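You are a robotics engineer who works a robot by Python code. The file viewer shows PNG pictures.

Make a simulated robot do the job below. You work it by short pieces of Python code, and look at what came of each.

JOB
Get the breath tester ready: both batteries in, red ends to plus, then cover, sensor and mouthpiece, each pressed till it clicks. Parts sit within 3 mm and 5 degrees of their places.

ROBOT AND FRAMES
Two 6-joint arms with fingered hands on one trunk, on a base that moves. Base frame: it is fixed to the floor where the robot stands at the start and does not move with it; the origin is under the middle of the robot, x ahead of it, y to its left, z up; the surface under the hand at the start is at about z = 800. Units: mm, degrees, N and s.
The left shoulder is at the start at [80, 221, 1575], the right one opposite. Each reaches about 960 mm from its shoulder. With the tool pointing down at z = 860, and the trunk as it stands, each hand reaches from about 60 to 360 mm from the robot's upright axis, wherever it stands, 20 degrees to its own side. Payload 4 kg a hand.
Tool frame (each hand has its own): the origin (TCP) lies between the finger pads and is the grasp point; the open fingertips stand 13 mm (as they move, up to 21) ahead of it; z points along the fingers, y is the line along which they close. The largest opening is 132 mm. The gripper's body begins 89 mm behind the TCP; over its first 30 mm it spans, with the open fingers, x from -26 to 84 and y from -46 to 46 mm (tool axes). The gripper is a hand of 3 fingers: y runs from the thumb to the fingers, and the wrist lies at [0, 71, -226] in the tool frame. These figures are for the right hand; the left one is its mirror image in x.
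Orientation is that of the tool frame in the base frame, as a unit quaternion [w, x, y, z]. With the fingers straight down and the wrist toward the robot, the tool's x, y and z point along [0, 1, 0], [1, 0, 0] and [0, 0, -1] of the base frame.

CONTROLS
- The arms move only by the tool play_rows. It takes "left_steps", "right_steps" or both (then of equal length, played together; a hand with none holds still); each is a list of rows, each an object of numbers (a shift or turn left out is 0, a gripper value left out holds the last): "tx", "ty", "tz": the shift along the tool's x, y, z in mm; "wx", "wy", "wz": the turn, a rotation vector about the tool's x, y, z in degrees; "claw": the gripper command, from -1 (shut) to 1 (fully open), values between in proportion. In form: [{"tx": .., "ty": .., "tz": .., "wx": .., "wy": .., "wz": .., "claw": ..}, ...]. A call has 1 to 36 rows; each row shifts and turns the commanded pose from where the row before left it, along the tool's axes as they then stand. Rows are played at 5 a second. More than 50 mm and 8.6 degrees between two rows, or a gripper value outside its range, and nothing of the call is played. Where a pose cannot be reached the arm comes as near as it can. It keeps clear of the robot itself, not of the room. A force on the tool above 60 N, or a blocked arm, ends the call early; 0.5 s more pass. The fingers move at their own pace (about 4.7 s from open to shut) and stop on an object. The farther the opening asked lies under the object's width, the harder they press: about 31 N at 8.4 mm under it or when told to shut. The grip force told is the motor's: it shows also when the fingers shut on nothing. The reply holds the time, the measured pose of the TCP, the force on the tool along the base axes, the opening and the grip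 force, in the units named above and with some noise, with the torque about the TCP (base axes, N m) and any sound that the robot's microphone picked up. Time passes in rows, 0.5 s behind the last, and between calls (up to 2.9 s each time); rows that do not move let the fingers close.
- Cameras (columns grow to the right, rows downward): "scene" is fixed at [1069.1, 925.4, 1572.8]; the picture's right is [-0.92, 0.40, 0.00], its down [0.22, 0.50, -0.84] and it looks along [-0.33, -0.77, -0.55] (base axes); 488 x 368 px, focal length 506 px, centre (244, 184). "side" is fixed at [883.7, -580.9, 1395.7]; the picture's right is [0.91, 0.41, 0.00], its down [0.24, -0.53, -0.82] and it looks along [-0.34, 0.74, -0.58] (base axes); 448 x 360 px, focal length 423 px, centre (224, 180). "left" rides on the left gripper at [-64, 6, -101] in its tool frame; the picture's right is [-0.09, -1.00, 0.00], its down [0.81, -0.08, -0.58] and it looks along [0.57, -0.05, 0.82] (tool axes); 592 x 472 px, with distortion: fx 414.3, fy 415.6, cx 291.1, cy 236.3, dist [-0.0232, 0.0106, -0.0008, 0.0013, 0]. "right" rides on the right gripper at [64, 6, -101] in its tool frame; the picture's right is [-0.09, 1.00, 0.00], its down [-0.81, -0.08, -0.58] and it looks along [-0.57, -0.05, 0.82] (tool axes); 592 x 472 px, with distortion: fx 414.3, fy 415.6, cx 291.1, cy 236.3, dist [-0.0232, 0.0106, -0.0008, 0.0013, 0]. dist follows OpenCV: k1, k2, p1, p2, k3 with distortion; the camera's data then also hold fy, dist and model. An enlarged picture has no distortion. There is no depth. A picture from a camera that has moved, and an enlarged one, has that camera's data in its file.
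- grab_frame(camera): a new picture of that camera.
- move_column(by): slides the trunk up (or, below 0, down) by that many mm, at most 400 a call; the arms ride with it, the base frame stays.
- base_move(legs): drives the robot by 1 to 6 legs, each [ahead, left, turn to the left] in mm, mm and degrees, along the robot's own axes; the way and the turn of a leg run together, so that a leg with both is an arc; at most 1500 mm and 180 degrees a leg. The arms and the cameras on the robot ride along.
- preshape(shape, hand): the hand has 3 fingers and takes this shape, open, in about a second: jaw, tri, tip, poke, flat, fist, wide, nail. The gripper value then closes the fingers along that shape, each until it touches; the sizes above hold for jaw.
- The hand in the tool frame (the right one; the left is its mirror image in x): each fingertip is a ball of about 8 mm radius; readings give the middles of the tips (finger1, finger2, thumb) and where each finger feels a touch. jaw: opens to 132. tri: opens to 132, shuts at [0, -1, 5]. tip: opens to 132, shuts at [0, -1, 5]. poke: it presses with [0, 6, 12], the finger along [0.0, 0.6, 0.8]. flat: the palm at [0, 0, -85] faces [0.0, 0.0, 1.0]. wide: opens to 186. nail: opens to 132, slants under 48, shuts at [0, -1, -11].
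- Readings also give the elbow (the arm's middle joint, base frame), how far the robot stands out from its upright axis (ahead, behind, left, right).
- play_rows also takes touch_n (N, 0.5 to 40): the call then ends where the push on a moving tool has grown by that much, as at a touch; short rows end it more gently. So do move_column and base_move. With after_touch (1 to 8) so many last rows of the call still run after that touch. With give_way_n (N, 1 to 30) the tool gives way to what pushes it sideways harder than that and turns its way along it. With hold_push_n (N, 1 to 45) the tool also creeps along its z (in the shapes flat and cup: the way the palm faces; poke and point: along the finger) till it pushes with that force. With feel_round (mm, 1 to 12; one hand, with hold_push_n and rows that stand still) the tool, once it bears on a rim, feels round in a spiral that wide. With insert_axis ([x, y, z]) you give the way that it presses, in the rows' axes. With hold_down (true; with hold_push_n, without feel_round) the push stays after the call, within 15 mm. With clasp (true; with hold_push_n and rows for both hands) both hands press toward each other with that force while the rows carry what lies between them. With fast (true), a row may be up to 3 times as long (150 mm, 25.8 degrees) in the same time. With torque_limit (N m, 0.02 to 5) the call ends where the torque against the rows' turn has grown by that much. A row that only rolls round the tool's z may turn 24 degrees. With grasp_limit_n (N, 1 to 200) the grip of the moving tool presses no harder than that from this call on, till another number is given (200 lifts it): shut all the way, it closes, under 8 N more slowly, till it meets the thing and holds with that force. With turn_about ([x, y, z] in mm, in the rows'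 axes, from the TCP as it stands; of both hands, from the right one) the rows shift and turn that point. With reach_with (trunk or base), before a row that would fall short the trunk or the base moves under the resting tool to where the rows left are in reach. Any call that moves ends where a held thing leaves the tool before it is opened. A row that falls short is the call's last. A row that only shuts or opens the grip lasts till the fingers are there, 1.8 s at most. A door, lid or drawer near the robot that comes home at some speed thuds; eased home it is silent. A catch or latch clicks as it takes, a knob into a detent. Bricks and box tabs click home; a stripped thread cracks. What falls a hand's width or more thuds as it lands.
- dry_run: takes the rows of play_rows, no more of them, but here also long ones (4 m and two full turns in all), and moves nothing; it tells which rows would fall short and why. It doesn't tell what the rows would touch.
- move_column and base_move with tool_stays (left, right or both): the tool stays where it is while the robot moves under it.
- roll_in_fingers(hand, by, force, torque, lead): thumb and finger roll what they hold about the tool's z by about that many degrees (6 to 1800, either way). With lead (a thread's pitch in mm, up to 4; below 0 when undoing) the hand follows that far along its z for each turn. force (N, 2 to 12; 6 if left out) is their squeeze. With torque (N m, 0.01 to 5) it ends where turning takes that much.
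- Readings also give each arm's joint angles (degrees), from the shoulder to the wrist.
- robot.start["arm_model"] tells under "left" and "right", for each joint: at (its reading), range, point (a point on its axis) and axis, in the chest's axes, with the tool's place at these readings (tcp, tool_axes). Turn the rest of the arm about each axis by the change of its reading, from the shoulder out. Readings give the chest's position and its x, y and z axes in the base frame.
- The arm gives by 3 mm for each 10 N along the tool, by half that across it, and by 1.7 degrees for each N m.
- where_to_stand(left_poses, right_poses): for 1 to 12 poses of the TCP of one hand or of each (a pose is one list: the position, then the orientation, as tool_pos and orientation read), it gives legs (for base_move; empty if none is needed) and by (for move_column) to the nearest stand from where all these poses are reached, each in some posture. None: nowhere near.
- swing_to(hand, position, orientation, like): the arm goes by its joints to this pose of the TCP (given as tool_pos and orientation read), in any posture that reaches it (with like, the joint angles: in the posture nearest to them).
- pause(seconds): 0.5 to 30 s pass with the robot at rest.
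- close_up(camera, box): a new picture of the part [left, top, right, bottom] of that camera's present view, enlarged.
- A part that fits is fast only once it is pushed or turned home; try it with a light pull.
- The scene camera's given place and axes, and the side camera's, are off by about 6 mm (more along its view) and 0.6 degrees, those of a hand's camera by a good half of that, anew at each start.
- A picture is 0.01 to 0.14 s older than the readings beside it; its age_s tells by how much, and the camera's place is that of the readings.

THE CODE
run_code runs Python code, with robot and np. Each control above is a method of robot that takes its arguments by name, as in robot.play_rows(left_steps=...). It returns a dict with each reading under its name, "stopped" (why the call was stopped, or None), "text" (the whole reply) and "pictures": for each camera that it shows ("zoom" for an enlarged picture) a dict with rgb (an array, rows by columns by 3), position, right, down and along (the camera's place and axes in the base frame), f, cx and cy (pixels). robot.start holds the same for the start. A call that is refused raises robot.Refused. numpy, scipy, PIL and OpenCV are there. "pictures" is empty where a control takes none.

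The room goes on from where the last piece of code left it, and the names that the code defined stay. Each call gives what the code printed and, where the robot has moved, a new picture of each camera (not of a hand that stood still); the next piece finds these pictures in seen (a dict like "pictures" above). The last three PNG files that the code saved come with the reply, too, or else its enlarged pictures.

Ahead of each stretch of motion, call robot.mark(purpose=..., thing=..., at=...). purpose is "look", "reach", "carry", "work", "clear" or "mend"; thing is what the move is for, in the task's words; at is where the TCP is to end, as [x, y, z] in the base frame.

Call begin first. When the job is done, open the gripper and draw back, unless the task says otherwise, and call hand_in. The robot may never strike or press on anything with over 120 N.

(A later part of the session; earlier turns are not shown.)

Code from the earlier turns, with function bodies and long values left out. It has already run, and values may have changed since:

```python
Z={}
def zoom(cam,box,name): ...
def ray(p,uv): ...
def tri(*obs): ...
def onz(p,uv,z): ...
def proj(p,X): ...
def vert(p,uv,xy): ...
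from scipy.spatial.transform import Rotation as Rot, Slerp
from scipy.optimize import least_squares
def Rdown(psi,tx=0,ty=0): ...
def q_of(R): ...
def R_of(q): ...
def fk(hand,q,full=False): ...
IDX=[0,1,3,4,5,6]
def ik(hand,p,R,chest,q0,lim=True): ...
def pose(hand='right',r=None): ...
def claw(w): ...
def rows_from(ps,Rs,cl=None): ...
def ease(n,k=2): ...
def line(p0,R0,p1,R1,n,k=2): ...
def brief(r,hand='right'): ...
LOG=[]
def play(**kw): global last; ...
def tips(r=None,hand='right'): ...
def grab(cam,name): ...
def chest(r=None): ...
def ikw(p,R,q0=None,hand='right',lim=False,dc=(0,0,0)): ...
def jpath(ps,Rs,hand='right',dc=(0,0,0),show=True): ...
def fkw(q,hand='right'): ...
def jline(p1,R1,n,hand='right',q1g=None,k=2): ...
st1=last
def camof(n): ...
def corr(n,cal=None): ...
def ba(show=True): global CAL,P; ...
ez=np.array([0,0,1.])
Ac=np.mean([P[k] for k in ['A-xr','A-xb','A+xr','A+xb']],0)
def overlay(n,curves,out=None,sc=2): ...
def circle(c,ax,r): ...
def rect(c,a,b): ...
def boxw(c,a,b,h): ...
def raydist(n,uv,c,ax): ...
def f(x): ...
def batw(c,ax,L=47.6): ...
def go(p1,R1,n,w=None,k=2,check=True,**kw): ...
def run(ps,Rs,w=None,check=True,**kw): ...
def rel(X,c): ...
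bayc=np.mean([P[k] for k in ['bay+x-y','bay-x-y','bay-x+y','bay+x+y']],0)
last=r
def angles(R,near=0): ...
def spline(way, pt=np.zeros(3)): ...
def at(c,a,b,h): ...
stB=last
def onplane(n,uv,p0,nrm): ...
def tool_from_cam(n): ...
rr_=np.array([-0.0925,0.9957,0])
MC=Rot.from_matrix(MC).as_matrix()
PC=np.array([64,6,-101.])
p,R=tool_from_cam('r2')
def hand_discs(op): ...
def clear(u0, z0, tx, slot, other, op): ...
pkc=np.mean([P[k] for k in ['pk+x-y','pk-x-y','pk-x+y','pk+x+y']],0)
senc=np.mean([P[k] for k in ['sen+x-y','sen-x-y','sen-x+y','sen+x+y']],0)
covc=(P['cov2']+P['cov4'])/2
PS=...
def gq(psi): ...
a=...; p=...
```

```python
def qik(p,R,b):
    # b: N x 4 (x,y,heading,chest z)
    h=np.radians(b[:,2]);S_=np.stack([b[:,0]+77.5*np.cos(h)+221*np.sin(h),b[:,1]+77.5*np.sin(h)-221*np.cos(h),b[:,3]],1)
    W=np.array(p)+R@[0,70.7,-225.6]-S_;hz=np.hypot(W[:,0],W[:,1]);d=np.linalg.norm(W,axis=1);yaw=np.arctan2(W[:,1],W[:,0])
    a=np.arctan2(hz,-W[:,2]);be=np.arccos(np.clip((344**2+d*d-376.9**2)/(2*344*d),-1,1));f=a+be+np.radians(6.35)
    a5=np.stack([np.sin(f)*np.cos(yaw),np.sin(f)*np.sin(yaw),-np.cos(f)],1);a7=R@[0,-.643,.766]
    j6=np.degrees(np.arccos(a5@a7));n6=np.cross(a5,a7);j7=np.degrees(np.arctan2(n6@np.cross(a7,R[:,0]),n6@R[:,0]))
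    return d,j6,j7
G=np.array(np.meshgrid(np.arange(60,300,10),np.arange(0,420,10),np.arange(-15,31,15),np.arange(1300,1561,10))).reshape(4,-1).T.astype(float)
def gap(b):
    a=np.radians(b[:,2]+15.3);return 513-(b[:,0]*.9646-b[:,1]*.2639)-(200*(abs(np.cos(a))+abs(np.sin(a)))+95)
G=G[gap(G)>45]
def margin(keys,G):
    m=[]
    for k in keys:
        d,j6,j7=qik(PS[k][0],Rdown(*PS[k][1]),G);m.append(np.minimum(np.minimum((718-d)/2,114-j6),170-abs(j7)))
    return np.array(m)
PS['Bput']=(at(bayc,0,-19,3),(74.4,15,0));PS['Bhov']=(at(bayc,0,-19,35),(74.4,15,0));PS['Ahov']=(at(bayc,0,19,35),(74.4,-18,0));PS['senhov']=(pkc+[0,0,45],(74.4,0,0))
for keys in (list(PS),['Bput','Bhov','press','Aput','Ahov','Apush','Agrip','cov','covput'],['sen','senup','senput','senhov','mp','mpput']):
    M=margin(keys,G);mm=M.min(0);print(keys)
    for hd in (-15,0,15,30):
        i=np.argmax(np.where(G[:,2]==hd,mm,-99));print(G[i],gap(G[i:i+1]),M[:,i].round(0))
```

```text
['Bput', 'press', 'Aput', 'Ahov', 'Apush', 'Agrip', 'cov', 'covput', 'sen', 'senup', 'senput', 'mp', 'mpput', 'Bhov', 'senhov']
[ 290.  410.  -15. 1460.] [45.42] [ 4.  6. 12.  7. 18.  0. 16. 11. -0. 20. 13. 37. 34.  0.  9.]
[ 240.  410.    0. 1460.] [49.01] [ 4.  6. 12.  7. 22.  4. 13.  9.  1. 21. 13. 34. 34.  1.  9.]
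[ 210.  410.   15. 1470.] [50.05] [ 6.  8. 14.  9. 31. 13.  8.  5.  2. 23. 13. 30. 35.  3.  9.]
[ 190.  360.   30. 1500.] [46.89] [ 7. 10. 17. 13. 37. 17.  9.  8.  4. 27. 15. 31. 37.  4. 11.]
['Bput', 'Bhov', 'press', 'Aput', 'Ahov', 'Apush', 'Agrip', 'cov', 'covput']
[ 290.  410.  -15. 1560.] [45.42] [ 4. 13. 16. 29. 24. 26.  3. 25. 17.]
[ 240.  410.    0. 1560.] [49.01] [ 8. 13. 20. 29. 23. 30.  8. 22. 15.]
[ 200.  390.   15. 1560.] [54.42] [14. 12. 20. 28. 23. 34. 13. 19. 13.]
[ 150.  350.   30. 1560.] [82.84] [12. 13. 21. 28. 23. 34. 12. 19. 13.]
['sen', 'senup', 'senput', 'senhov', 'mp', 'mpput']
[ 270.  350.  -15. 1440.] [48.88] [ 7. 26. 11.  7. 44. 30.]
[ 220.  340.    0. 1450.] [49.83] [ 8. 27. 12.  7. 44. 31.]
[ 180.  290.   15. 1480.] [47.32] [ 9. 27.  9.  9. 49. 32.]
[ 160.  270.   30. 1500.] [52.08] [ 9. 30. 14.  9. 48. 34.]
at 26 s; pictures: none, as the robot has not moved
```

```python
keys=list(PS);print(keys)
G2=np.array(np.meshgrid(np.arange(100,260,5),np.arange(200,380,10),np.arange(10,36,5),[1480])).reshape(4,-1).T.astype(float);G2=G2[gap(G2)>58]
M=margin(keys,G2);mm=M.min(0)
for hd in range(10,36,5):
    i=np.argmax(np.where(G2[:,2]==hd,mm,-99));print(G2[i],gap(G2[i:i+1]),M[:,i].round(0))
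# outline of the base's top rim from scene and side
for z in (280,300,320,340):
    print(z,[onz(corr('sc_base'),uv,z)[:2].round(0) for uv in [(330,122),(225,141),(190,162),(174,200),(185,235),(260,330),(300,353),(350,360),(400,345),(485,305)]],[onz(corr('sd_base'),uv,z)[:2].round(0) for uv in [(97,169),(120,170),(215,203)]])
print('left cam floor',[onz(corr('l1'),uv,0)[:2].round(0) for uv in [(333,237),(530,80),(590,30),(590,200),(400,300),(480,460),(340,465)]])
zoom('side',[0,0,280,225],'sd_back')
```

```text
['Bput', 'press', 'Aput', 'Ahov', 'Apush', 'Agrip', 'cov', 'covput', 'sen', 'senup', 'senput', 'mp', 'mpput', 'Bhov', 'senhov']
[ 175.  300.   10. 1480.] [62.08] [ 4.  7. 14.  9. -1.  1. 30. 24. -0. 21. -0. 49. 29. -1.  7.]
[ 190.  370.   15. 1480.] [58.78] [ 5.  8. 14. 10. 22.  2. 16. 12. -0. 21. 15. 38. 35.  1. 11.]
[ 185.  370.   20. 1480.] [58.39] [ 5.  8. 14. 10. 26.  7. 14. 10.  2. 23. 14. 35. 35.  2. 10.]
[ 180.  370.   25. 1480.] [60.12] [ 6.  8. 15. 10. 30. 11. 11.  8.  3. 24. 14. 32. 36.  2. 10.]
[ 180.  370.   30. 1480.] [59.18] [ 6.  8. 15. 10. 34. 16.  7.  5.  5. 26. 13. 29. 36.  3.  9.]
[ 170.  360.   35. 1480.] [67.39] [ 7.  9. 15. 11. 35. 18.  6.  4.  4. 26. 13. 28. 36.  3. 10.]
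280 [array([-136., -204.]), array([  78., -236.]), array([ 168., -214.]), array([ 246., -143.]), array([273., -66.]), array([273., 142.]), array([244., 200.]), array([184., 238.]), array([ 98., 247.]), array([-75., 240.])] [array([-157.,  196.]), array([-109.,  214.]), array([135., 219.])]
300 [array([-117., -186.]), array([  93., -218.]), array([ 182., -196.]), array([ 259., -127.]), array([285., -51.]), array([286., 154.]), array([257., 211.]), array([198., 249.]), array([113., 257.]), array([-57., 251.])] [array([-138.,  182.]), array([-92., 200.]), array([148., 205.])]
320 [array([ -98., -169.]), array([ 109., -201.]), array([ 196., -178.]), array([ 272., -110.]), array([297., -36.]), array([298., 166.]), array([269., 222.]), array([211., 260.]), array([128., 268.]), array([-40., 261.])] [array([-120.,  168.]), array([-74., 186.]), array([161., 191.])]
340 [array([ -80., -151.]), array([ 124., -183.]), array([ 210., -161.]), array([284., -94.]), array([310., -20.]), array([310., 178.]), array([282., 233.]), array([225., 270.]), array([143., 278.]), array([-22., 272.])] [array([-101.,  154.]), array([-56., 171.]), array([175., 177.])]
left cam floor [array([ 957., 1468.]), array([707., 577.]), array([671., 436.]), array([415., 709.]), array([ 582., 1416.]), array([ -13., 1654.]), array([ 209., 2646.])]
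sd_back {'position': array([ 883.7, -580.9, 1395.7]), 'right': array([0.91, 0.41, 0.  ]), 'down': array([ 0.24, -0.53, -0.82]), 'along': array([-0.34,  0.74, -0.58]), 'f': 676.6, 'cx': 358.4, 'cy': 288.0, 'age_s': 0.098, 'rgb': (360, 448, 3)}
at 26 s; pictures: sd_back.png
```

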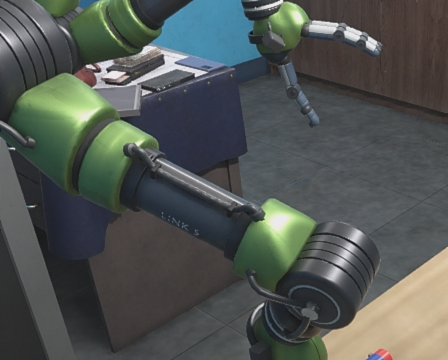

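```python
p,R=pose()
ps,Rs=spline([(4,p+[0,0,24],(-15.2,-10,0)),(10,[607,-102,872],(18,-17,0)),(19,[618,-60,900],(74.4,-3,0))])
Q=jpath(ps,Rs)
print(max(np.linalg.norm([a['wx'],a['wy'],a['wz']]) for a in rows_from(ps,Rs)))
s_=np.linspace(0,1,11)[:,None];bb=s_*np.array([175,355,25,0])+[0,0,0,1480]
print(np.array(qik(ps[-1],Rs[-1],bb)).round(0),gap(bb))
print(robot.dry_run(right_steps=rows_from(ps,Rs))['text'])
```

```text
[[  -8.   42.   25.   14. -101.   22.    0.]
 [  -8.   40.   30.   14. -103.   23.    0.]
 [  -9.   36.   39.   14. -106.   24.    0.]
 [  -9.   33.   46.   13. -108.   25.    0.]
 [  -9.   31.   51.   13. -109.   26.    0.]
 [ -10.   29.   54.   12. -110.   25.    0.]
 [ -10.   28.   57.    9. -110.   21.    0.]
 [ -11.   27.   59.    6. -111.   15.    0.]
 [ -12.   26.   60.    3. -111.    8.    0.]
 [ -12.   26.   61.    0. -111.    1.    0.]
 [ -13.   26.   62.   -2. -111.   -6.    0.]
 [ -13.   27.   61.   -5. -111.  -12.    0.]
 [ -14.   28.   60.   -8. -111.  -20.    0.]
 [ -15.   30.   57.  -12. -111.  -27.    0.]
 [ -16.   32.   55.  -16. -111.  -35.    0.]
 [ -18.   34.   52.  -20. -110.  -42.    0.]
 [ -19.   35.   50.  -24. -109.  -48.    0.]
 [ -20.   36.   48.  -27. -107.  -52.    0.]
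 [ -21.   37.   47.  -29. -106.  -55.    0.]
 [ -21.   37.   47.  -30. -106.  -56.    0.]]
8.606712267104323
[[693. 660. 628. 599. 573. 550. 530. 515. 504. 498. 497.]
 [105. 109. 111. 111. 110. 108. 105. 102.  98.  93.  88.]
 [ 55.  61.  66.  71.  76.  81.  86.  92.  98. 104. 110.]] [172.31 158.92 146.01 133.59 121.66 110.25  99.34  88.96  79.1   69.78  60.99]
every row is in reach
right fingertips at the last pose, as now bent (base frame): [[611.0, -39.0, 895.0], [634.0, -46.0, 895.0], [612.0, -78.0, 896.0]]
at 26 s; pictures: scene, side
```

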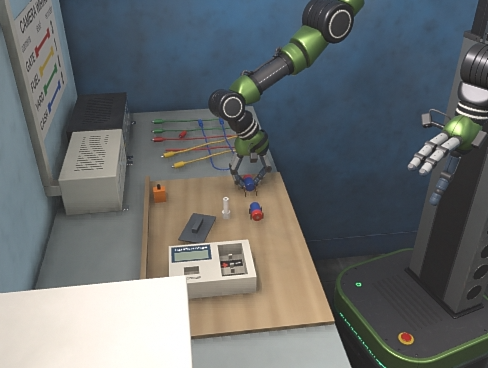

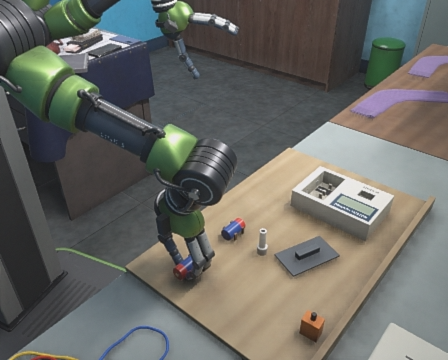

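```python
robot.mark(purpose="carry",thing="first battery",at=[768,162,859])
p,R=pose()
ps,Rs=spline([(4,p+[0,0,24],(-15.2,-10,0)),(11,[607,-102,872],(18,-17,0)),(21,[618,-60,900],(74.4,0,0))])
r=run(ps,Rs)
zoom('right',[160,90,410,290],'r_B11')
```

```text
t 31.1 stop None | p [616.7 -59.7 899.7] psi 74.5 z [-0.   -0.01 -1.  ] F [-0.1, 0.2, -1.1] T [-0.03, -0.02, -0.01] w 22.0 g 11.8
   tips [[12.2, 18.0, 5.2], [-13.2, 18.2, 4.9], [-0.7, -20.2, 4.0]] q [-22.6, 39.3, 0.0, 42.3, -32.1, -106.4, -54.1] chest [4.4, 1.4, 1480.2] base [-0.4, 1.4, -0.2]
    right_touch : [[12.3, 12.6, 5.1], [-10.9, 11.7, 5.2], [-0.3, -12.6, 3.8]]
    right joints allow a turn about the tool's z of : [40.0, -110.0]
r_B11 {'position': array([ 556.8,  -36. , 1000.7]), 'right': array([ 0.36,  0.93, -0.01]), 'down': array([ 0.77, -0.29,  0.57]), 'along': array([ 0.53, -0.21, -0.82]), 'f': 976.9, 'cx': 310.9, 'cy': 347.3, 'age_s': 0.107, 'rgb': (476, 592, 3)}
at 31 s; pictures: scene, right, side, r_B11.png
```

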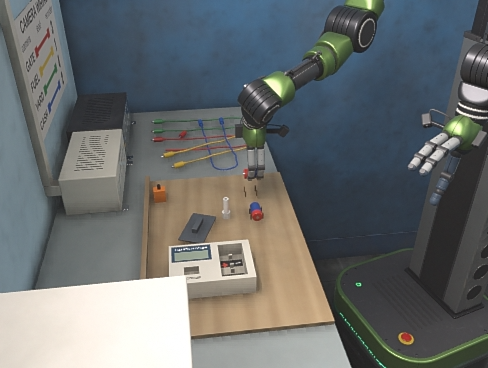

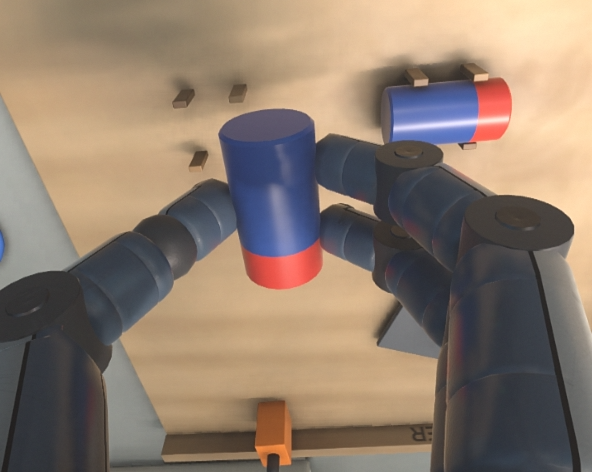

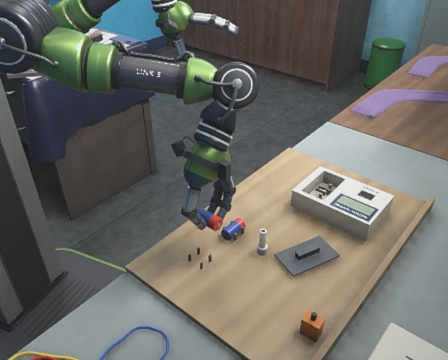

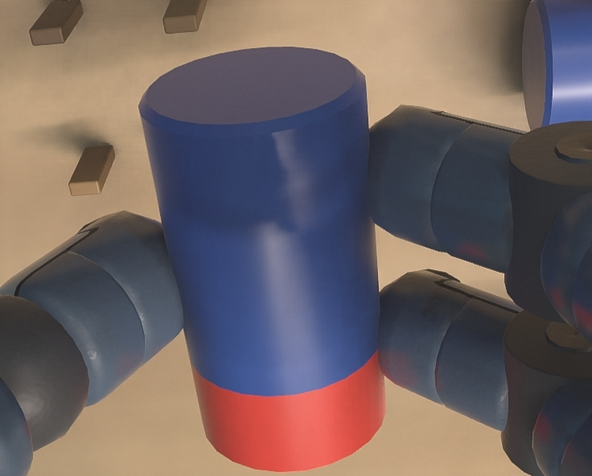

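```python
Z['r3']=seen['right'];st3=last
last=robot.base_move(legs=[[104,167,25]],tool_stays='right');brief(last);brief(last,'left')
```

```text
t 35.8 stop None | p [615.7 -63.9 900.4] psi 74.3 z [-0. -0. -1.] F [-0.3, -0.7, 0.3] T [0.02, -0.02, 0.01] w 21.5 g 11.5
   tips [[12.2, 18.0, 5.2], [-13.2, 18.2, 4.9], [-0.7, -20.2, 4.0]] q [26.4, 3.5, 0.0, 95.8, -40.7, -106.1, -85.3] chest [66.2, 184.7, 1479.8] base [66.7, 182.7, 24.6]
    right_touch : [[11.9, 12.0, 5.7], [-11.8, 12.2, 5.3], [0.0, -12.8, 3.8]]
t 35.8 stop None | p [ 320.6  675.3 1056.1] psi 42.6 z [ 0.57  0.52 -0.64] F [0.6, 0.7, 0.2] T [0.02, 0.03, 0.05] w 131.9 g 0.1
   tips [[-11.4, 73.8, 5.1], [11.9, 74.5, 4.7], [0.1, -75.1, 4.3]] q [19.0, -15.4, 0.0, 136.9, 0.5, -111.5, -0.8] chest [66.2, 184.7, 1479.8] base [66.7, 182.7, 24.6]
    right_touch : [[11.9, 12.0, 5.7], [-11.8, 12.2, 5.3], [0.0, -12.8, 3.8]]
at 36 s; pictures: scene, right, left, side
```

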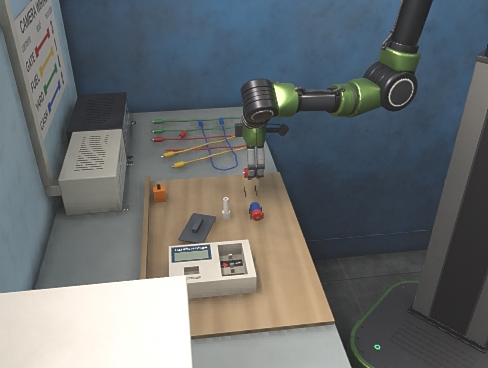

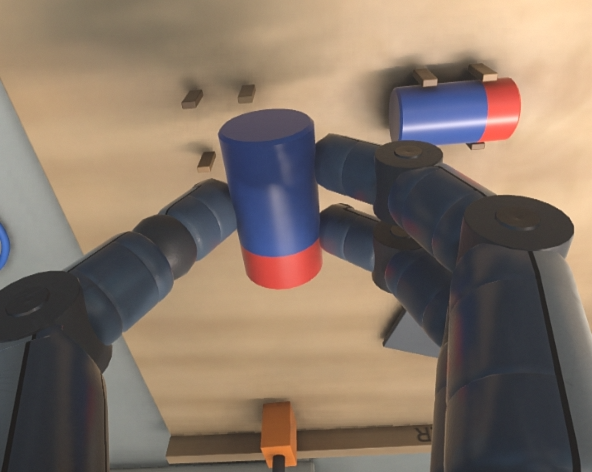

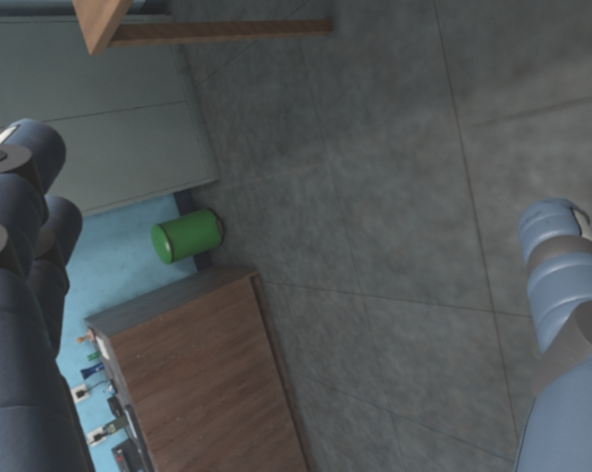

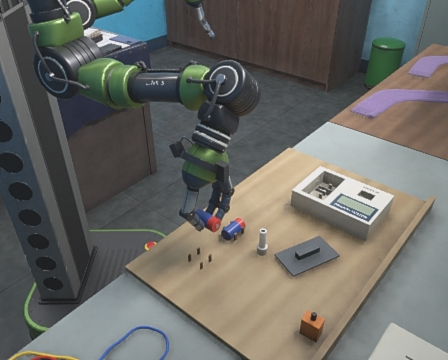

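```python
last=robot.base_move(legs=[[171,111,0]]);brief(last)
BT=np.array([0.3,-0.4,4.9])
if not last['stopped']:
    ps,Rs=spline([(8,at(bayc,0,-19.7,21),(74.4,17,0))],BT)
    r=run(ps,Rs)
    p,R=pose();print(rel(p+R@BT,bayc))
    zoom('scene',[196,215,276,280],'sc_p1')
    zoom('side',[285,150,365,214],'sd_p1')
    zoom('right',[110,60,510,380],'r_p1')
```

```text
t 38.2 stop None | p [725.  108.7 899.7] psi 74.4 z [-0. -0. -1.] F [0.1, -0.3, -1.0] T [0.02, -0.01, 0.02] w 21.5 g 11.8
   tips [[12.2, 18.0, 5.2], [-13.2, 18.2, 4.9], [-0.7, -20.2, 4.0]] q [26.4, 3.5, 0.0, 95.8, -40.7, -106.2, -85.3] chest [174.0, 355.2, 1480.1] base [173.1, 356.6, 24.7]
    right_touch : [[11.8, 12.2, 5.5], [-10.5, 11.9, 4.9], [0.0, -12.9, 4.5]]
t 40.6 stop None | p [766.4 164.7 884.6] psi 74.3 z [-0.08 -0.28 -0.96] F [-0.4, 0.2, -0.3] T [-0.01, 0.02, 0.0] w 21.5 g 12.0
   tips [[12.2, 18.0, 5.2], [-13.2, 18.2, 4.9], [-0.7, -20.2, 4.0]] q [12.3, 15.0, 0.0, 73.6, -53.1, -112.5, -72.4] chest [176.0, 355.7, 1479.3] base [173.1, 356.5, 24.7]
    right_touch : [[11.6, 12.4, 4.7], [-11.5, 12.0, 5.0], [-0.5, -12.8, 3.9]]
    right joints allow a turn about the tool's z of : [0.0, -100.0]
[ -2.35 -19.29  20.6 ]
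sc_p1 {'position': array([1069.1,  925.4, 1572.8]), 'right': array([-0.92,  0.4 ,  0.  ]), 'down': array([ 0.22,  0.5 , -0.84]), 'along': array([-0.33, -0.77, -0.55]), 'f': 2862.1, 'cx': 289.3, 'cy': -175.5, 'age_s': 0.103, 'rgb': (368, 488, 3)}
sd_p1 {'position': array([ 883.7, -580.9, 1395.7]), 'right': array([0.91, 0.41, 0.  ]), 'down': array([ 0.24, -0.53, -0.82]), 'along': array([-0.34,  0.74, -0.58]), 'f': 2368.2, 'cx': -341.6, 'cy': 168.8, 'age_s': 0.121, 'rgb': (360, 448, 3)}
r_p1 {'position': array([715.3, 216.3, 980.8]), 'right': array([ 0.35,  0.89, -0.29]), 'down': array([ 0.81, -0.13,  0.57]), 'along': array([ 0.47, -0.43, -0.77]), 'f': 608.7, 'cx': 268.4, 'cy': 261.9, 'age_s': 0.111, 'rgb': (476, 592, 3)}
at 41 s; pictures: scene, right, left, side, sc_p1.png, sd_p1.png, r_p1.png
```

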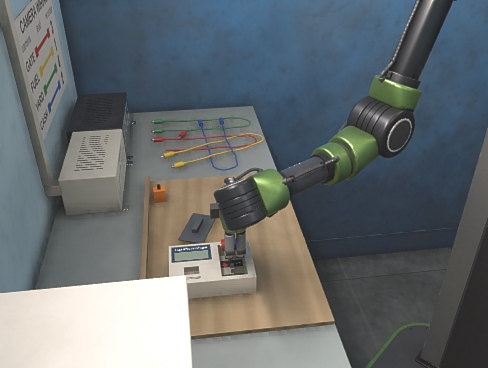

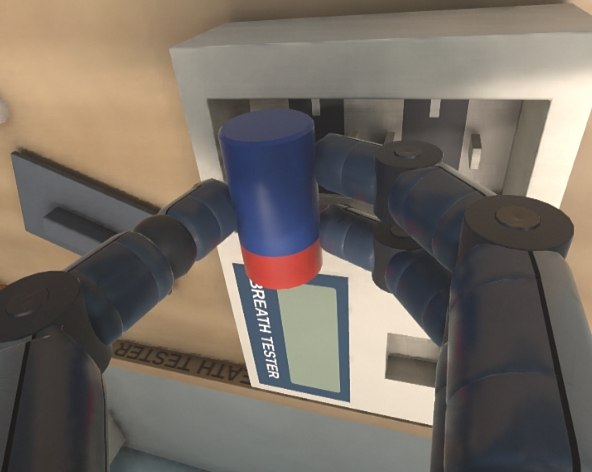

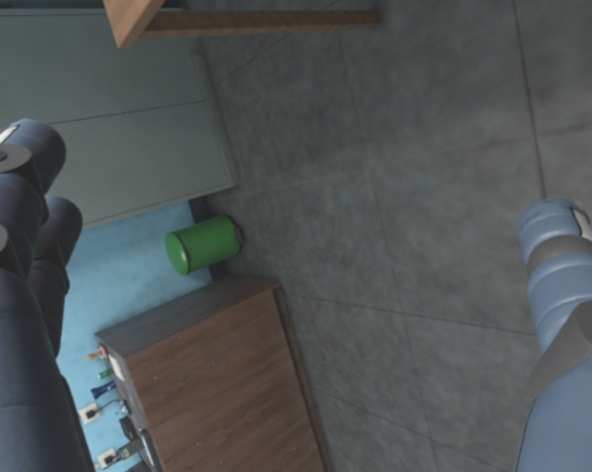

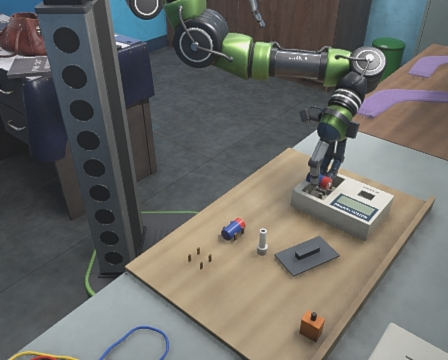

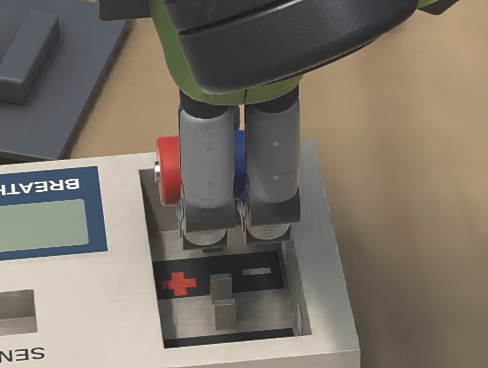

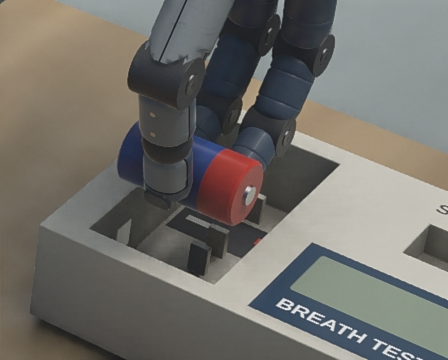

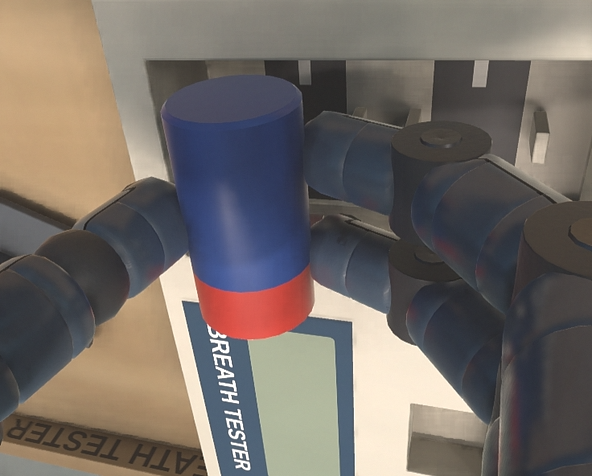

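```python
Z['r4']=seen['right']
print('nub',rel(tri((corr('sc_p1'),(156,171)),(corr('sd_p1'),(250,195)))[0],bayc))
def camshift(obs):
    # translation of the hand camera that best fits known points
    A=np.zeros((3,3));b=np.zeros(3);rs=[]
    for n,uv,X in obs:
        o,d=ray(corr(n),uv);M=np.eye(3)-np.outer(d,d);A+=M;b+=M@(X-o);rs.append((M,X-o))
    t=np.linalg.solve(A,b);print('shift',rel(t,0),[round(float(np.linalg.norm(M@(v-t))),2) for M,v in rs]);return t
t=camshift([('r_p1',(146,60),P['bay-x-y']),('r_p1',(410,404),P['pk-x-y']),('r_p1',(541,148),P['clip4']),('r4',(551,100),P['bay-x+y']),('r4',(170,48),P['dev-x-y']),('r4',(252,386),P['dev+x-y']),('r4',(386,379),P['pk+x-y'])])
def fitbat(n,face,sil,c0,ax0):
    p=corr(n);u=np.cross(ax0,ez);u/=np.linalg.norm(u);v=np.cross(u,ax0)
    def un(x):
        ax=ax0+x[3]*u+x[4]*v;return c0+x[:3],ax/np.linalg.norm(ax)
    def f(x):
        c,ax=un(x);res=[np.linalg.norm(onplane(n,uv,c-25*ax,ax)-(c-25*ax))-12 for uv in face]
        return res+[abs(raydist(n,uv,c,ax))-13 for uv in sil]+[x[3]*3,x[4]*8]
    s=least_squares(f,np.zeros(5));print('res',s.fun.round(2));return un(s.x)
p,R=tool_from_cam('r_B11')
c,ax=fitbat('r_B11',[(146,104),(180,66),(280,47),(340,57),(357,75),(300,113),(220,124)],[(142,130),(190,350),(367,100),(379,300),(203,420),(384,400)],p+R@BT,-R[:,0])
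BT=R.T@(c-p);BAX=R.T@ax;print('in tool',BT,BAX)
p,R=tool_from_cam('r_p1');print('bat rel bay',rel(p+t+R@BT,bayc),rel(R@BAX,0)*57.3)
```

```text
nub [ 22.08 -21.18  22.55]
shift [-1.58 -2.59 -0.21] [0.34, 0.74, 0.57, 0.33, 0.38, 0.48, 0.16]
res [ 0.19  0.04 -0.02 -0.09  0.17  0.03 -0.1   0.14 -0.23  0.1   0.02 -0.07 -0.18 -0.01  0.  ]
in tool [-1.57 -0.87  6.72] [-1.  0. -0.]
bat rel bay [ -1.22 -22.14  20.11] [57.3  -0.01  0.01]
at 41 s; pictures: none, as the robot has not moved
```

```python
BT=np.array([-0.3,-0.8,5.0])
p,R=pose()
ps,Rs=spline([(3,at(p+R@BT,2.6,1.7,-7),(74.4,18,0))],BT)
r=run(ps,Rs)
p,R=pose();print(rel(p+R@BT,bayc))
zoom('scene',[210,230,266,276],'sc_p2')
zoom('side',[295,162,355,210],'sd_p2')
zoom('right',[150,30,350,190],'r_p2');Z['r5']=seen['right']
```

```text
t 41.5 stop None | p [770.4 167.4 877.4] psi 74.3 z [-0.09 -0.3  -0.95] F [1.2, -0.2, -0.5] T [0.03, 0.0, 0.0] w 21.5 g 12.2
   tips [[12.2, 18.0, 5.2], [-13.2, 18.2, 4.9], [-0.7, -20.2, 4.0]] q [11.8, 16.3, 0.0, 70.2, -53.2, -112.1, -70.8] chest [176.1, 355.8, 1479.3] base [173.1, 356.5, 24.7]
    right_touch : [[12.1, 12.2, 5.2], [-11.7, 11.8, 5.3], [0.7, -13.5, 4.5]]
    right joints allow a turn about the tool's z of : [0.0, -100.0]
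[  1.35 -16.1   13.46]
sc_p2 {'position': array([1069.1,  925.4, 1572.8]), 'right': array([-0.92,  0.4 ,  0.  ]), 'down': array([ 0.22,  0.5 , -0.84]), 'along': array([-0.33, -0.77, -0.55]), 'f': 4044.3, 'cx': 292.0, 'cy': -368.0, 'age_s': 0.107, 'rgb': (368, 488, 3)}
sd_p2 {'position': array([ 883.7, -580.9, 1395.7]), 'right': array([0.91, 0.41, 0.  ]), 'down': array([ 0.24, -0.53, -0.82]), 'along': array([-0.34,  0.74, -0.58]), 'f': 3157.6, 'cx': -530.1, 'cy': 135.2, 'age_s': 0.124, 'rgb': (360, 448, 3)}
r_p2 {'position': array([719.6, 220.6, 973.7]), 'right': array([ 0.35,  0.89, -0.31]), 'down': array([ 0.81, -0.12,  0.57]), 'along': array([ 0.47, -0.45, -0.76]), 'f': 1218.0, 'cx': 418.4, 'cy': 610.2, 'age_s': 0.115, 'rgb': (476, 592, 3)}
at 42 s; pictures: scene, right, side, sc_p2.png, sd_p2.png, r_p2.png
```

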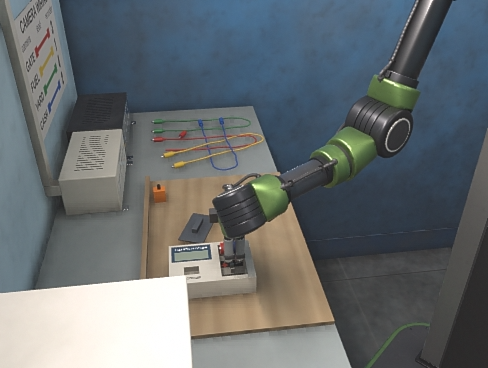

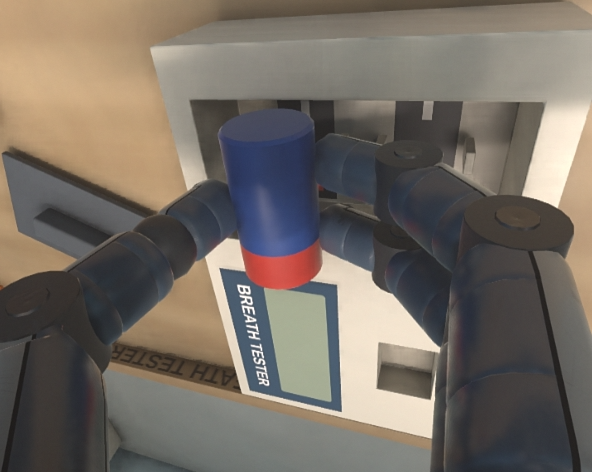

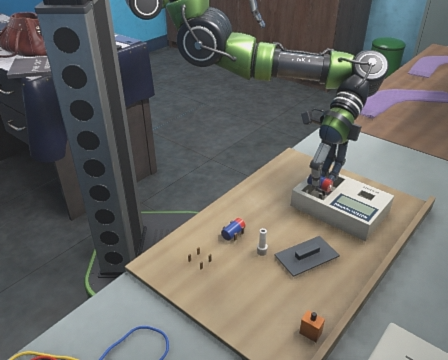

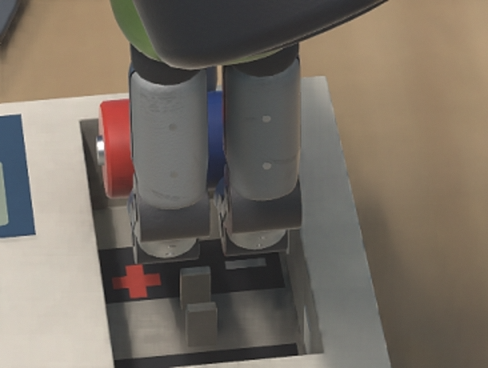

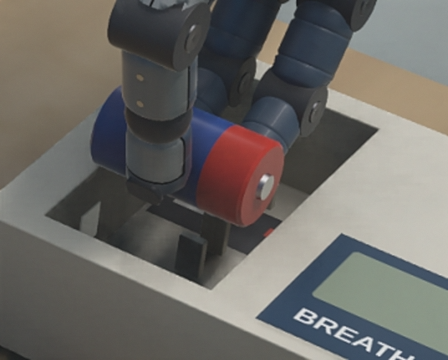

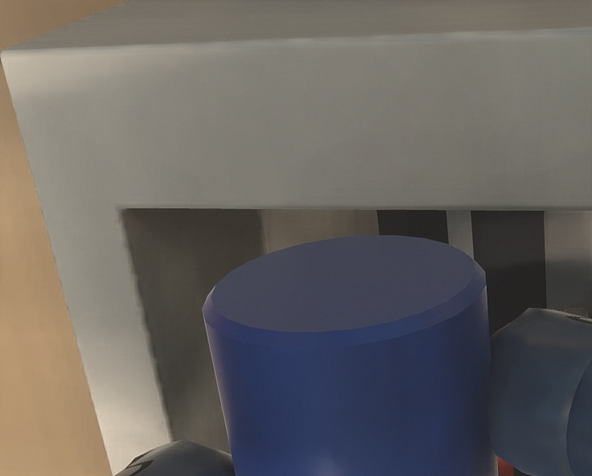

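```python
nb=rel(tri((corr('sc_p2'),(99.5,151)),(corr('sd_p2'),(267,188)))[0],bayc);print('nub',nb)
t=camshift([('r_p2',(119,207),P['bay-x-y']),('r5',(378,343),P['pk-x-y']),('r5',(544,102),P['bay-x+y']),('r5',(151,47),P['dev-x-y']),('r5',(242,393),P['dev+x-y']),('r5',(378,388),P['pk+x-y'])])
p,R=tool_from_cam('r5');bb=rel(p+t+R@BT,bayc);print('bat rel bay',bb)
cur=(bb+nb-[24.7,0,0])/2;print(cur)
if abs(cur[0])<1.3:
    p,R=pose();c0=p+R@BT;d=np.array([0,-19.7,-4.5])-cur
    ps,Rs=spline([(2,at(c0,d[0],d[1],-5),(74.4,18.5,0)),(7,at(c0,*d),(74.4,21,0))],BT)
    r=run(ps,Rs,touch_n=3)
    p,R=pose();print(cur+rel(p+R@BT,c0))
    zoom('scene',[210,230,266,276],'sc_p3')
    zoom('side',[295,162,355,210],'sd_p3')
    zoom('right',[110,40,510,360],'r_p3');Z['r6']=seen['right']
```

```text
nub [ 23.78 -17.82  15.43]
shift [-0.99 -0.23 -5.17] [4.55, 2.05, 0.24, 1.31, 1.3, 1.09]
bat rel bay [ -1.89 -19.21  16.78]
[ -1.41 -18.52  16.1 ]
at 42 s; pictures: none, as the robot has not moved
```

```python
Z['r5']=seen['right']
t=camshift([('r5',(190.2,100),P['bay-x-y']),('r5',(378,343),P['pk-x-y']),('r5',(544,102),P['bay-x+y']),('r5',(151,47),P['dev-x-y']),('r5',(242,393),P['dev+x-y']),('r5',(378,388),P['pk+x-y'])])
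p,R=tool_from_cam('r5');bb=rel(p+t+R@BT,bayc);print('bat rel bay',bb)
cur=(bb+nb-[24.7,0,0])/2;print(cur)
if abs(cur[0])<1.3:
    p,R=pose();c0=p+R@BT;d=np.array([0,-19.7,-4.5])-cur
    ps,Rs=spline([(2,at(c0,d[0],d[1],-5),(74.4,18.5,0)),(7,at(c0,*d),(74.4,21,0))],BT)
    r=run(ps,Rs,touch_n=3)
    p,R=pose();print(cur+rel(p+R@BT,c0))
    zoom('scene',[210,230,266,276],'sc_p3')
    zoom('side',[295,162,355,210],'sd_p3')
    zoom('right',[110,40,510,360],'r_p3')
```

```text
shift [-2.46 -2.5   0.15] [0.2, 0.73, 0.12, 0.36, 0.11, 0.49]
bat rel bay [ -0.75 -18.1   15.49]
[ -0.83 -17.96  15.46]
t 43.3 stop None | p [771.9 165.7 858.2] psi 74.7 z [-0.09 -0.35 -0.93] F [-0.4, 0.5, -1.0] T [0.01, -0.02, 0.06] w 22.7 g 12.1
   tips [[12.2, 18.0, 5.2], [-13.2, 18.2, 4.9], [0.4, -19.6, 3.5]] q [10.9, 18.0, 0.0, 63.1, -54.4, -110.2, -66.6] chest [176.1, 355.8, 1479.3] base [173.1, 356.5, 24.7]
    right_touch : [[12.0, 12.9, 5.6], [-12.0, 11.7, 4.3], [-0.8, -12.8, 4.2]]
    right joints allow a turn about the tool's z of : [10.0, -100.0]
[  1.11 -19.42  -3.61]
sc_p3 {'position': array([1069.1,  925.4, 1572.8]), 'right': array([-0.92,  0.4 ,  0.  ]), 'down': array([ 0.22,  0.5 , -0.84]), 'along': array([-0.33, -0.77, -0.55]), 'f': 4044.3, 'cx': 292.0, 'cy': -368.0, 'age_s': 0.097, 'rgb': (368, 488, 3)}
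sd_p3 {'position': array([ 883.7, -580.9, 1395.7]), 'right': array([0.91, 0.41, 0.  ]), 'down': array([ 0.24, -0.53, -0.82]), 'along': array([-0.34,  0.74, -0.58]), 'f': 3157.6, 'cx': -530.1, 'cy': 135.2, 'age_s': 0.114, 'rgb': (360, 448, 3)}
r_p3 {'position': array([720.3, 222. , 950.4]), 'right': array([ 0.34,  0.87, -0.36]), 'down': array([ 0.82, -0.08,  0.57]), 'along': array([ 0.46, -0.48, -0.74]), 'f': 608.5, 'cx': 268.5, 'cy': 291.5, 'age_s': 0.105, 'rgb': (476, 592, 3)}
at 43 s; pictures: scene, right, side, sc_p3.png, sd_p3.png, r_p3.png
```

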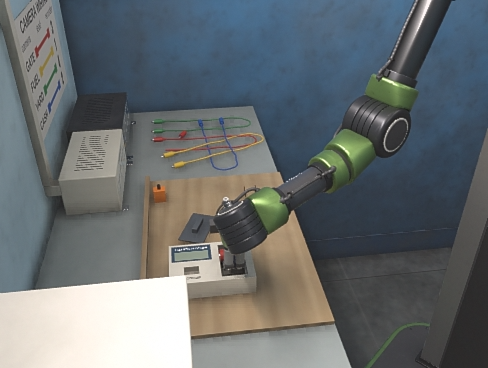

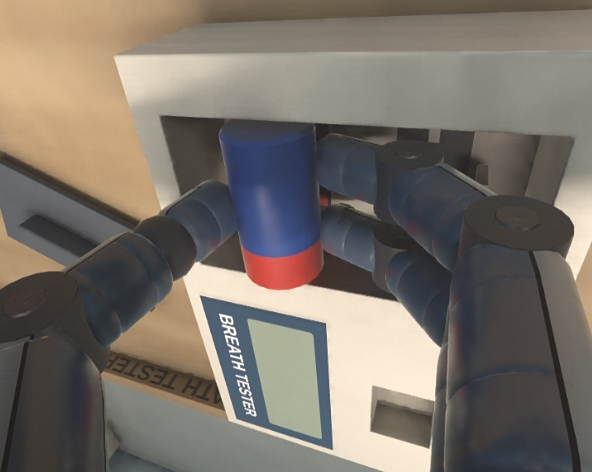

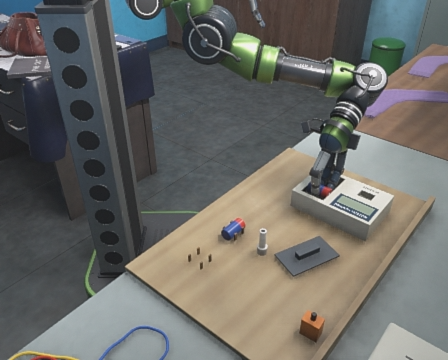

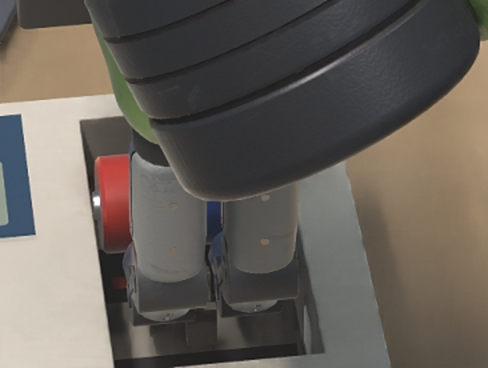

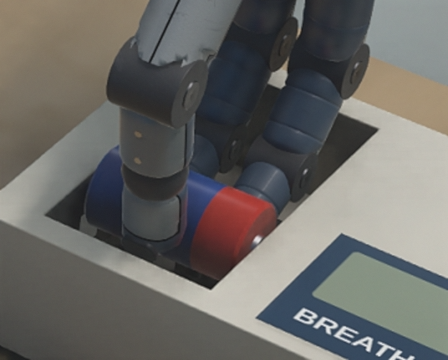

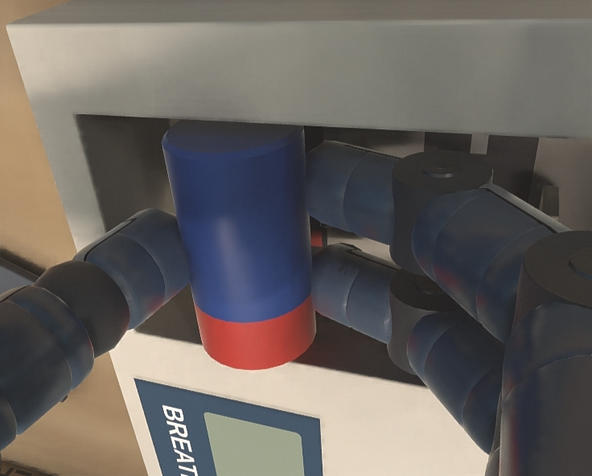

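```python
p,R=pose();c0=p+R@BT
ps,Rs=spline([(4,at(c0,-0.4,0,-5),(74.4,23,0))],BT)
r=run(ps,Rs,touch_n=2)
p,R=pose();print(rel(p+R@BT,c0))
robot.mark(purpose="clear",thing="first battery",at=p.tolist())
r=play(right_steps=[dict(claw=claw(28)),dict(ty=0.5),{}])
zoom('scene',[210,230,266,276],'sc_p4')
zoom('side',[295,162,355,210],'sd_p4')
zoom('right',[110,40,510,360],'r_p4')
```

```text
t 44.4 stop None | p [772.5 165.6 852.3] psi 74.3 z [-0.1  -0.37 -0.92] F [-0.7, 0.4, -0.8] T [0.01, -0.02, -0.03] w 22.7 g 11.1
   tips [[12.2, 18.0, 5.2], [-13.2, 18.2, 4.9], [0.4, -19.6, 3.5]] q [10.3, 19.3, 0.0, 59.5, -55.1, -110.4, -64.4] chest [176.2, 355.9, 1479.3] base [173.1, 356.5, 24.7]
    right_touch : [[11.5, 12.7, 4.7], [-12.1, 12.1, 3.9], [0.5, -13.0, 4.1]]
    right joints allow a turn about the tool's z of : [10.0, -100.0]
[ 0.62 -0.07 -5.82]
t 45.7 stop None | p [772.  165.9 851.9] psi 74.2 z [-0.1  -0.38 -0.92] F [-0.3, 0.3, 0.6] T [0.01, 0.02, 0.03] w 27.8 g 0.0
   tips [[12.1, 19.6, 4.8], [-11.9, 21.3, 5.1], [0.8, -23.1, 3.9]] q [10.3, 19.3, 0.0, 59.4, -55.0, -110.3, -64.3] chest [175.8, 355.7, 1479.3] base [173.1, 356.5, 24.7]
    right_touch : [[4.1, 25.9, 4.5], None, [-0.3, -14.2, 3.3]]
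    right joints allow a turn about the tool's z of : [10.0, -100.0]
sc_p4 {'position': array([1069.1,  925.4, 1572.8]), 'right': array([-0.92,  0.4 ,  0.  ]), 'down': array([ 0.22,  0.5 , -0.84]), 'along': array([-0.33, -0.77, -0.55]), 'f': 4044.3, 'cx': 292.0, 'cy': -368.0, 'age_s': 0.123, 'rgb': (368, 488, 3)}
sd_p4 {'position': array([ 883.7, -580.9, 1395.7]), 'right': array([0.91, 0.41, 0.  ]), 'down': array([ 0.24, -0.53, -0.82]), 'along': array([-0.34,  0.74, -0.58]), 'f': 3157.6, 'cx': -530.1, 'cy': 135.2, 'age_s': 0.107, 'rgb': (360, 448, 3)}
r_p4 {'position': array([721.1, 226.5, 944.7]), 'right': array([ 0.34,  0.86, -0.38]), 'down': array([ 0.82, -0.08,  0.56]), 'along': array([ 0.45, -0.51, -0.73]), 'f': 608.5, 'cx': 268.5, 'cy': 291.5, 'age_s': 0.098, 'rgb': (476, 592, 3)}
at 46 s; pictures: scene, right, side, sc_p4.png, sd_p4.png, r_p4.png
```

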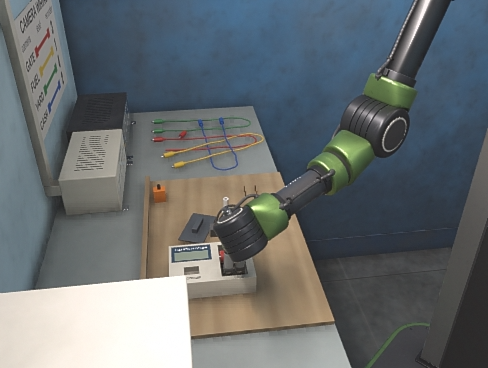

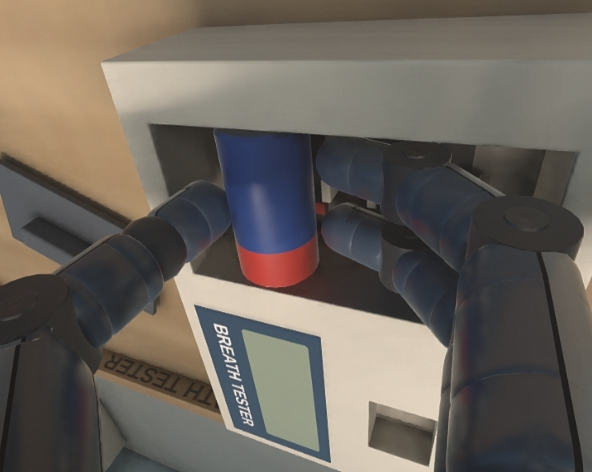

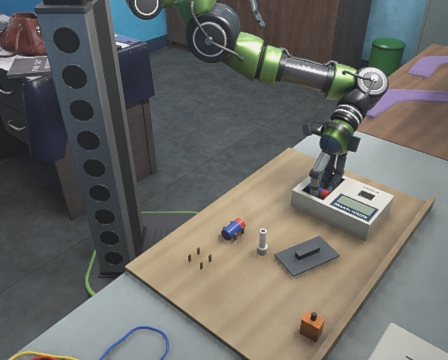

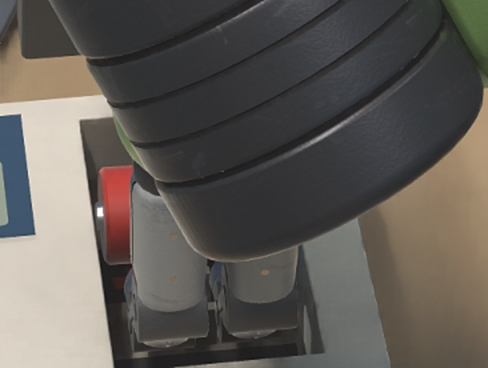

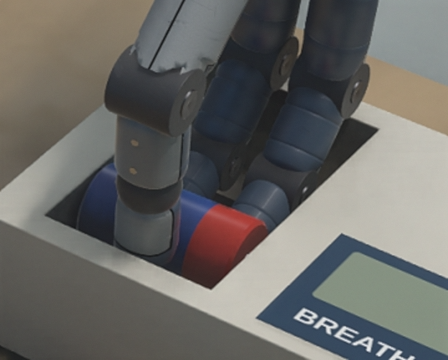

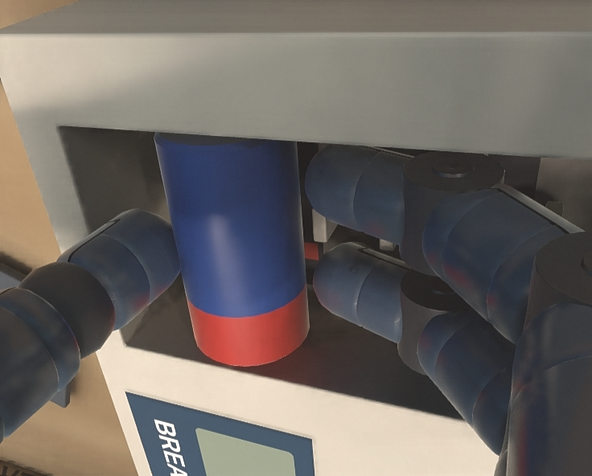

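```python
p,R=pose();c0=p+R@BT
ps,Rs=spline([(4,at(c0,-0.3,6.5,19),(74.4,19,0)),(9,at(c0,-0.3,-2.2,23),(74.4,0,0))],BT)
robot.mark(purpose="reach",thing="first battery",at=ps[-1].tolist())
r=run(ps,Rs,w=[None]*4+[0]*5)
zoom('scene',[210,230,266,276],'sc_p5')
zoom('side',[295,162,355,210],'sd_p5')
zoom('right',[110,40,510,360],'r_p5')
```

```text
t 48.1 stop None | p [770.6 162.1 877. ] psi 74.7 z [-0.01 -0.   -1.  ] F [0.0, 0.5, -0.1] T [0.02, -0.01, -0.01] w 0.2 g 9.3
   tips [[11.9, 5.0, 4.2], [-12.6, 4.1, 5.0], [0.3, -4.5, 2.8]] q [19.7, 10.9, 0.0, 82.7, -38.9, -106.0, -76.6] chest [175.9, 355.6, 1479.3] base [173.1, 356.5, 24.7]
    right joints allow a turn about the tool's z of : [10.0, -90.0]
sc_p5 {'position': array([1069.1,  925.4, 1572.8]), 'right': array([-0.92,  0.4 ,  0.  ]), 'down': array([ 0.22,  0.5 , -0.84]), 'along': array([-0.33, -0.77, -0.55]), 'f': 4044.3, 'cx': 292.0, 'cy': -368.0, 'age_s': 0.116, 'rgb': (368, 488, 3)}
sd_p5 {'position': array([ 883.7, -580.9, 1395.7]), 'right': array([0.91, 0.41, 0.  ]), 'down': array([ 0.24, -0.53, -0.82]), 'along': array([-0.34,  0.74, -0.58]), 'f': 3157.6, 'cx': -530.1, 'cy': 135.2, 'age_s': 0.1, 'rgb': (360, 448, 3)}
r_p5 {'position': array([711.2, 184.3, 977.8]), 'right': array([ 0.35,  0.94, -0.01]), 'down': array([ 0.77, -0.29,  0.57]), 'along': array([ 0.53, -0.2 , -0.82]), 'f': 608.5, 'cx': 268.5, 'cy': 291.5, 'age_s': 0.123, 'rgb': (476, 592, 3)}
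at 48 s; pictures: scene, right, side, sc_p5.png, sd_p5.png, r_p5.png
```

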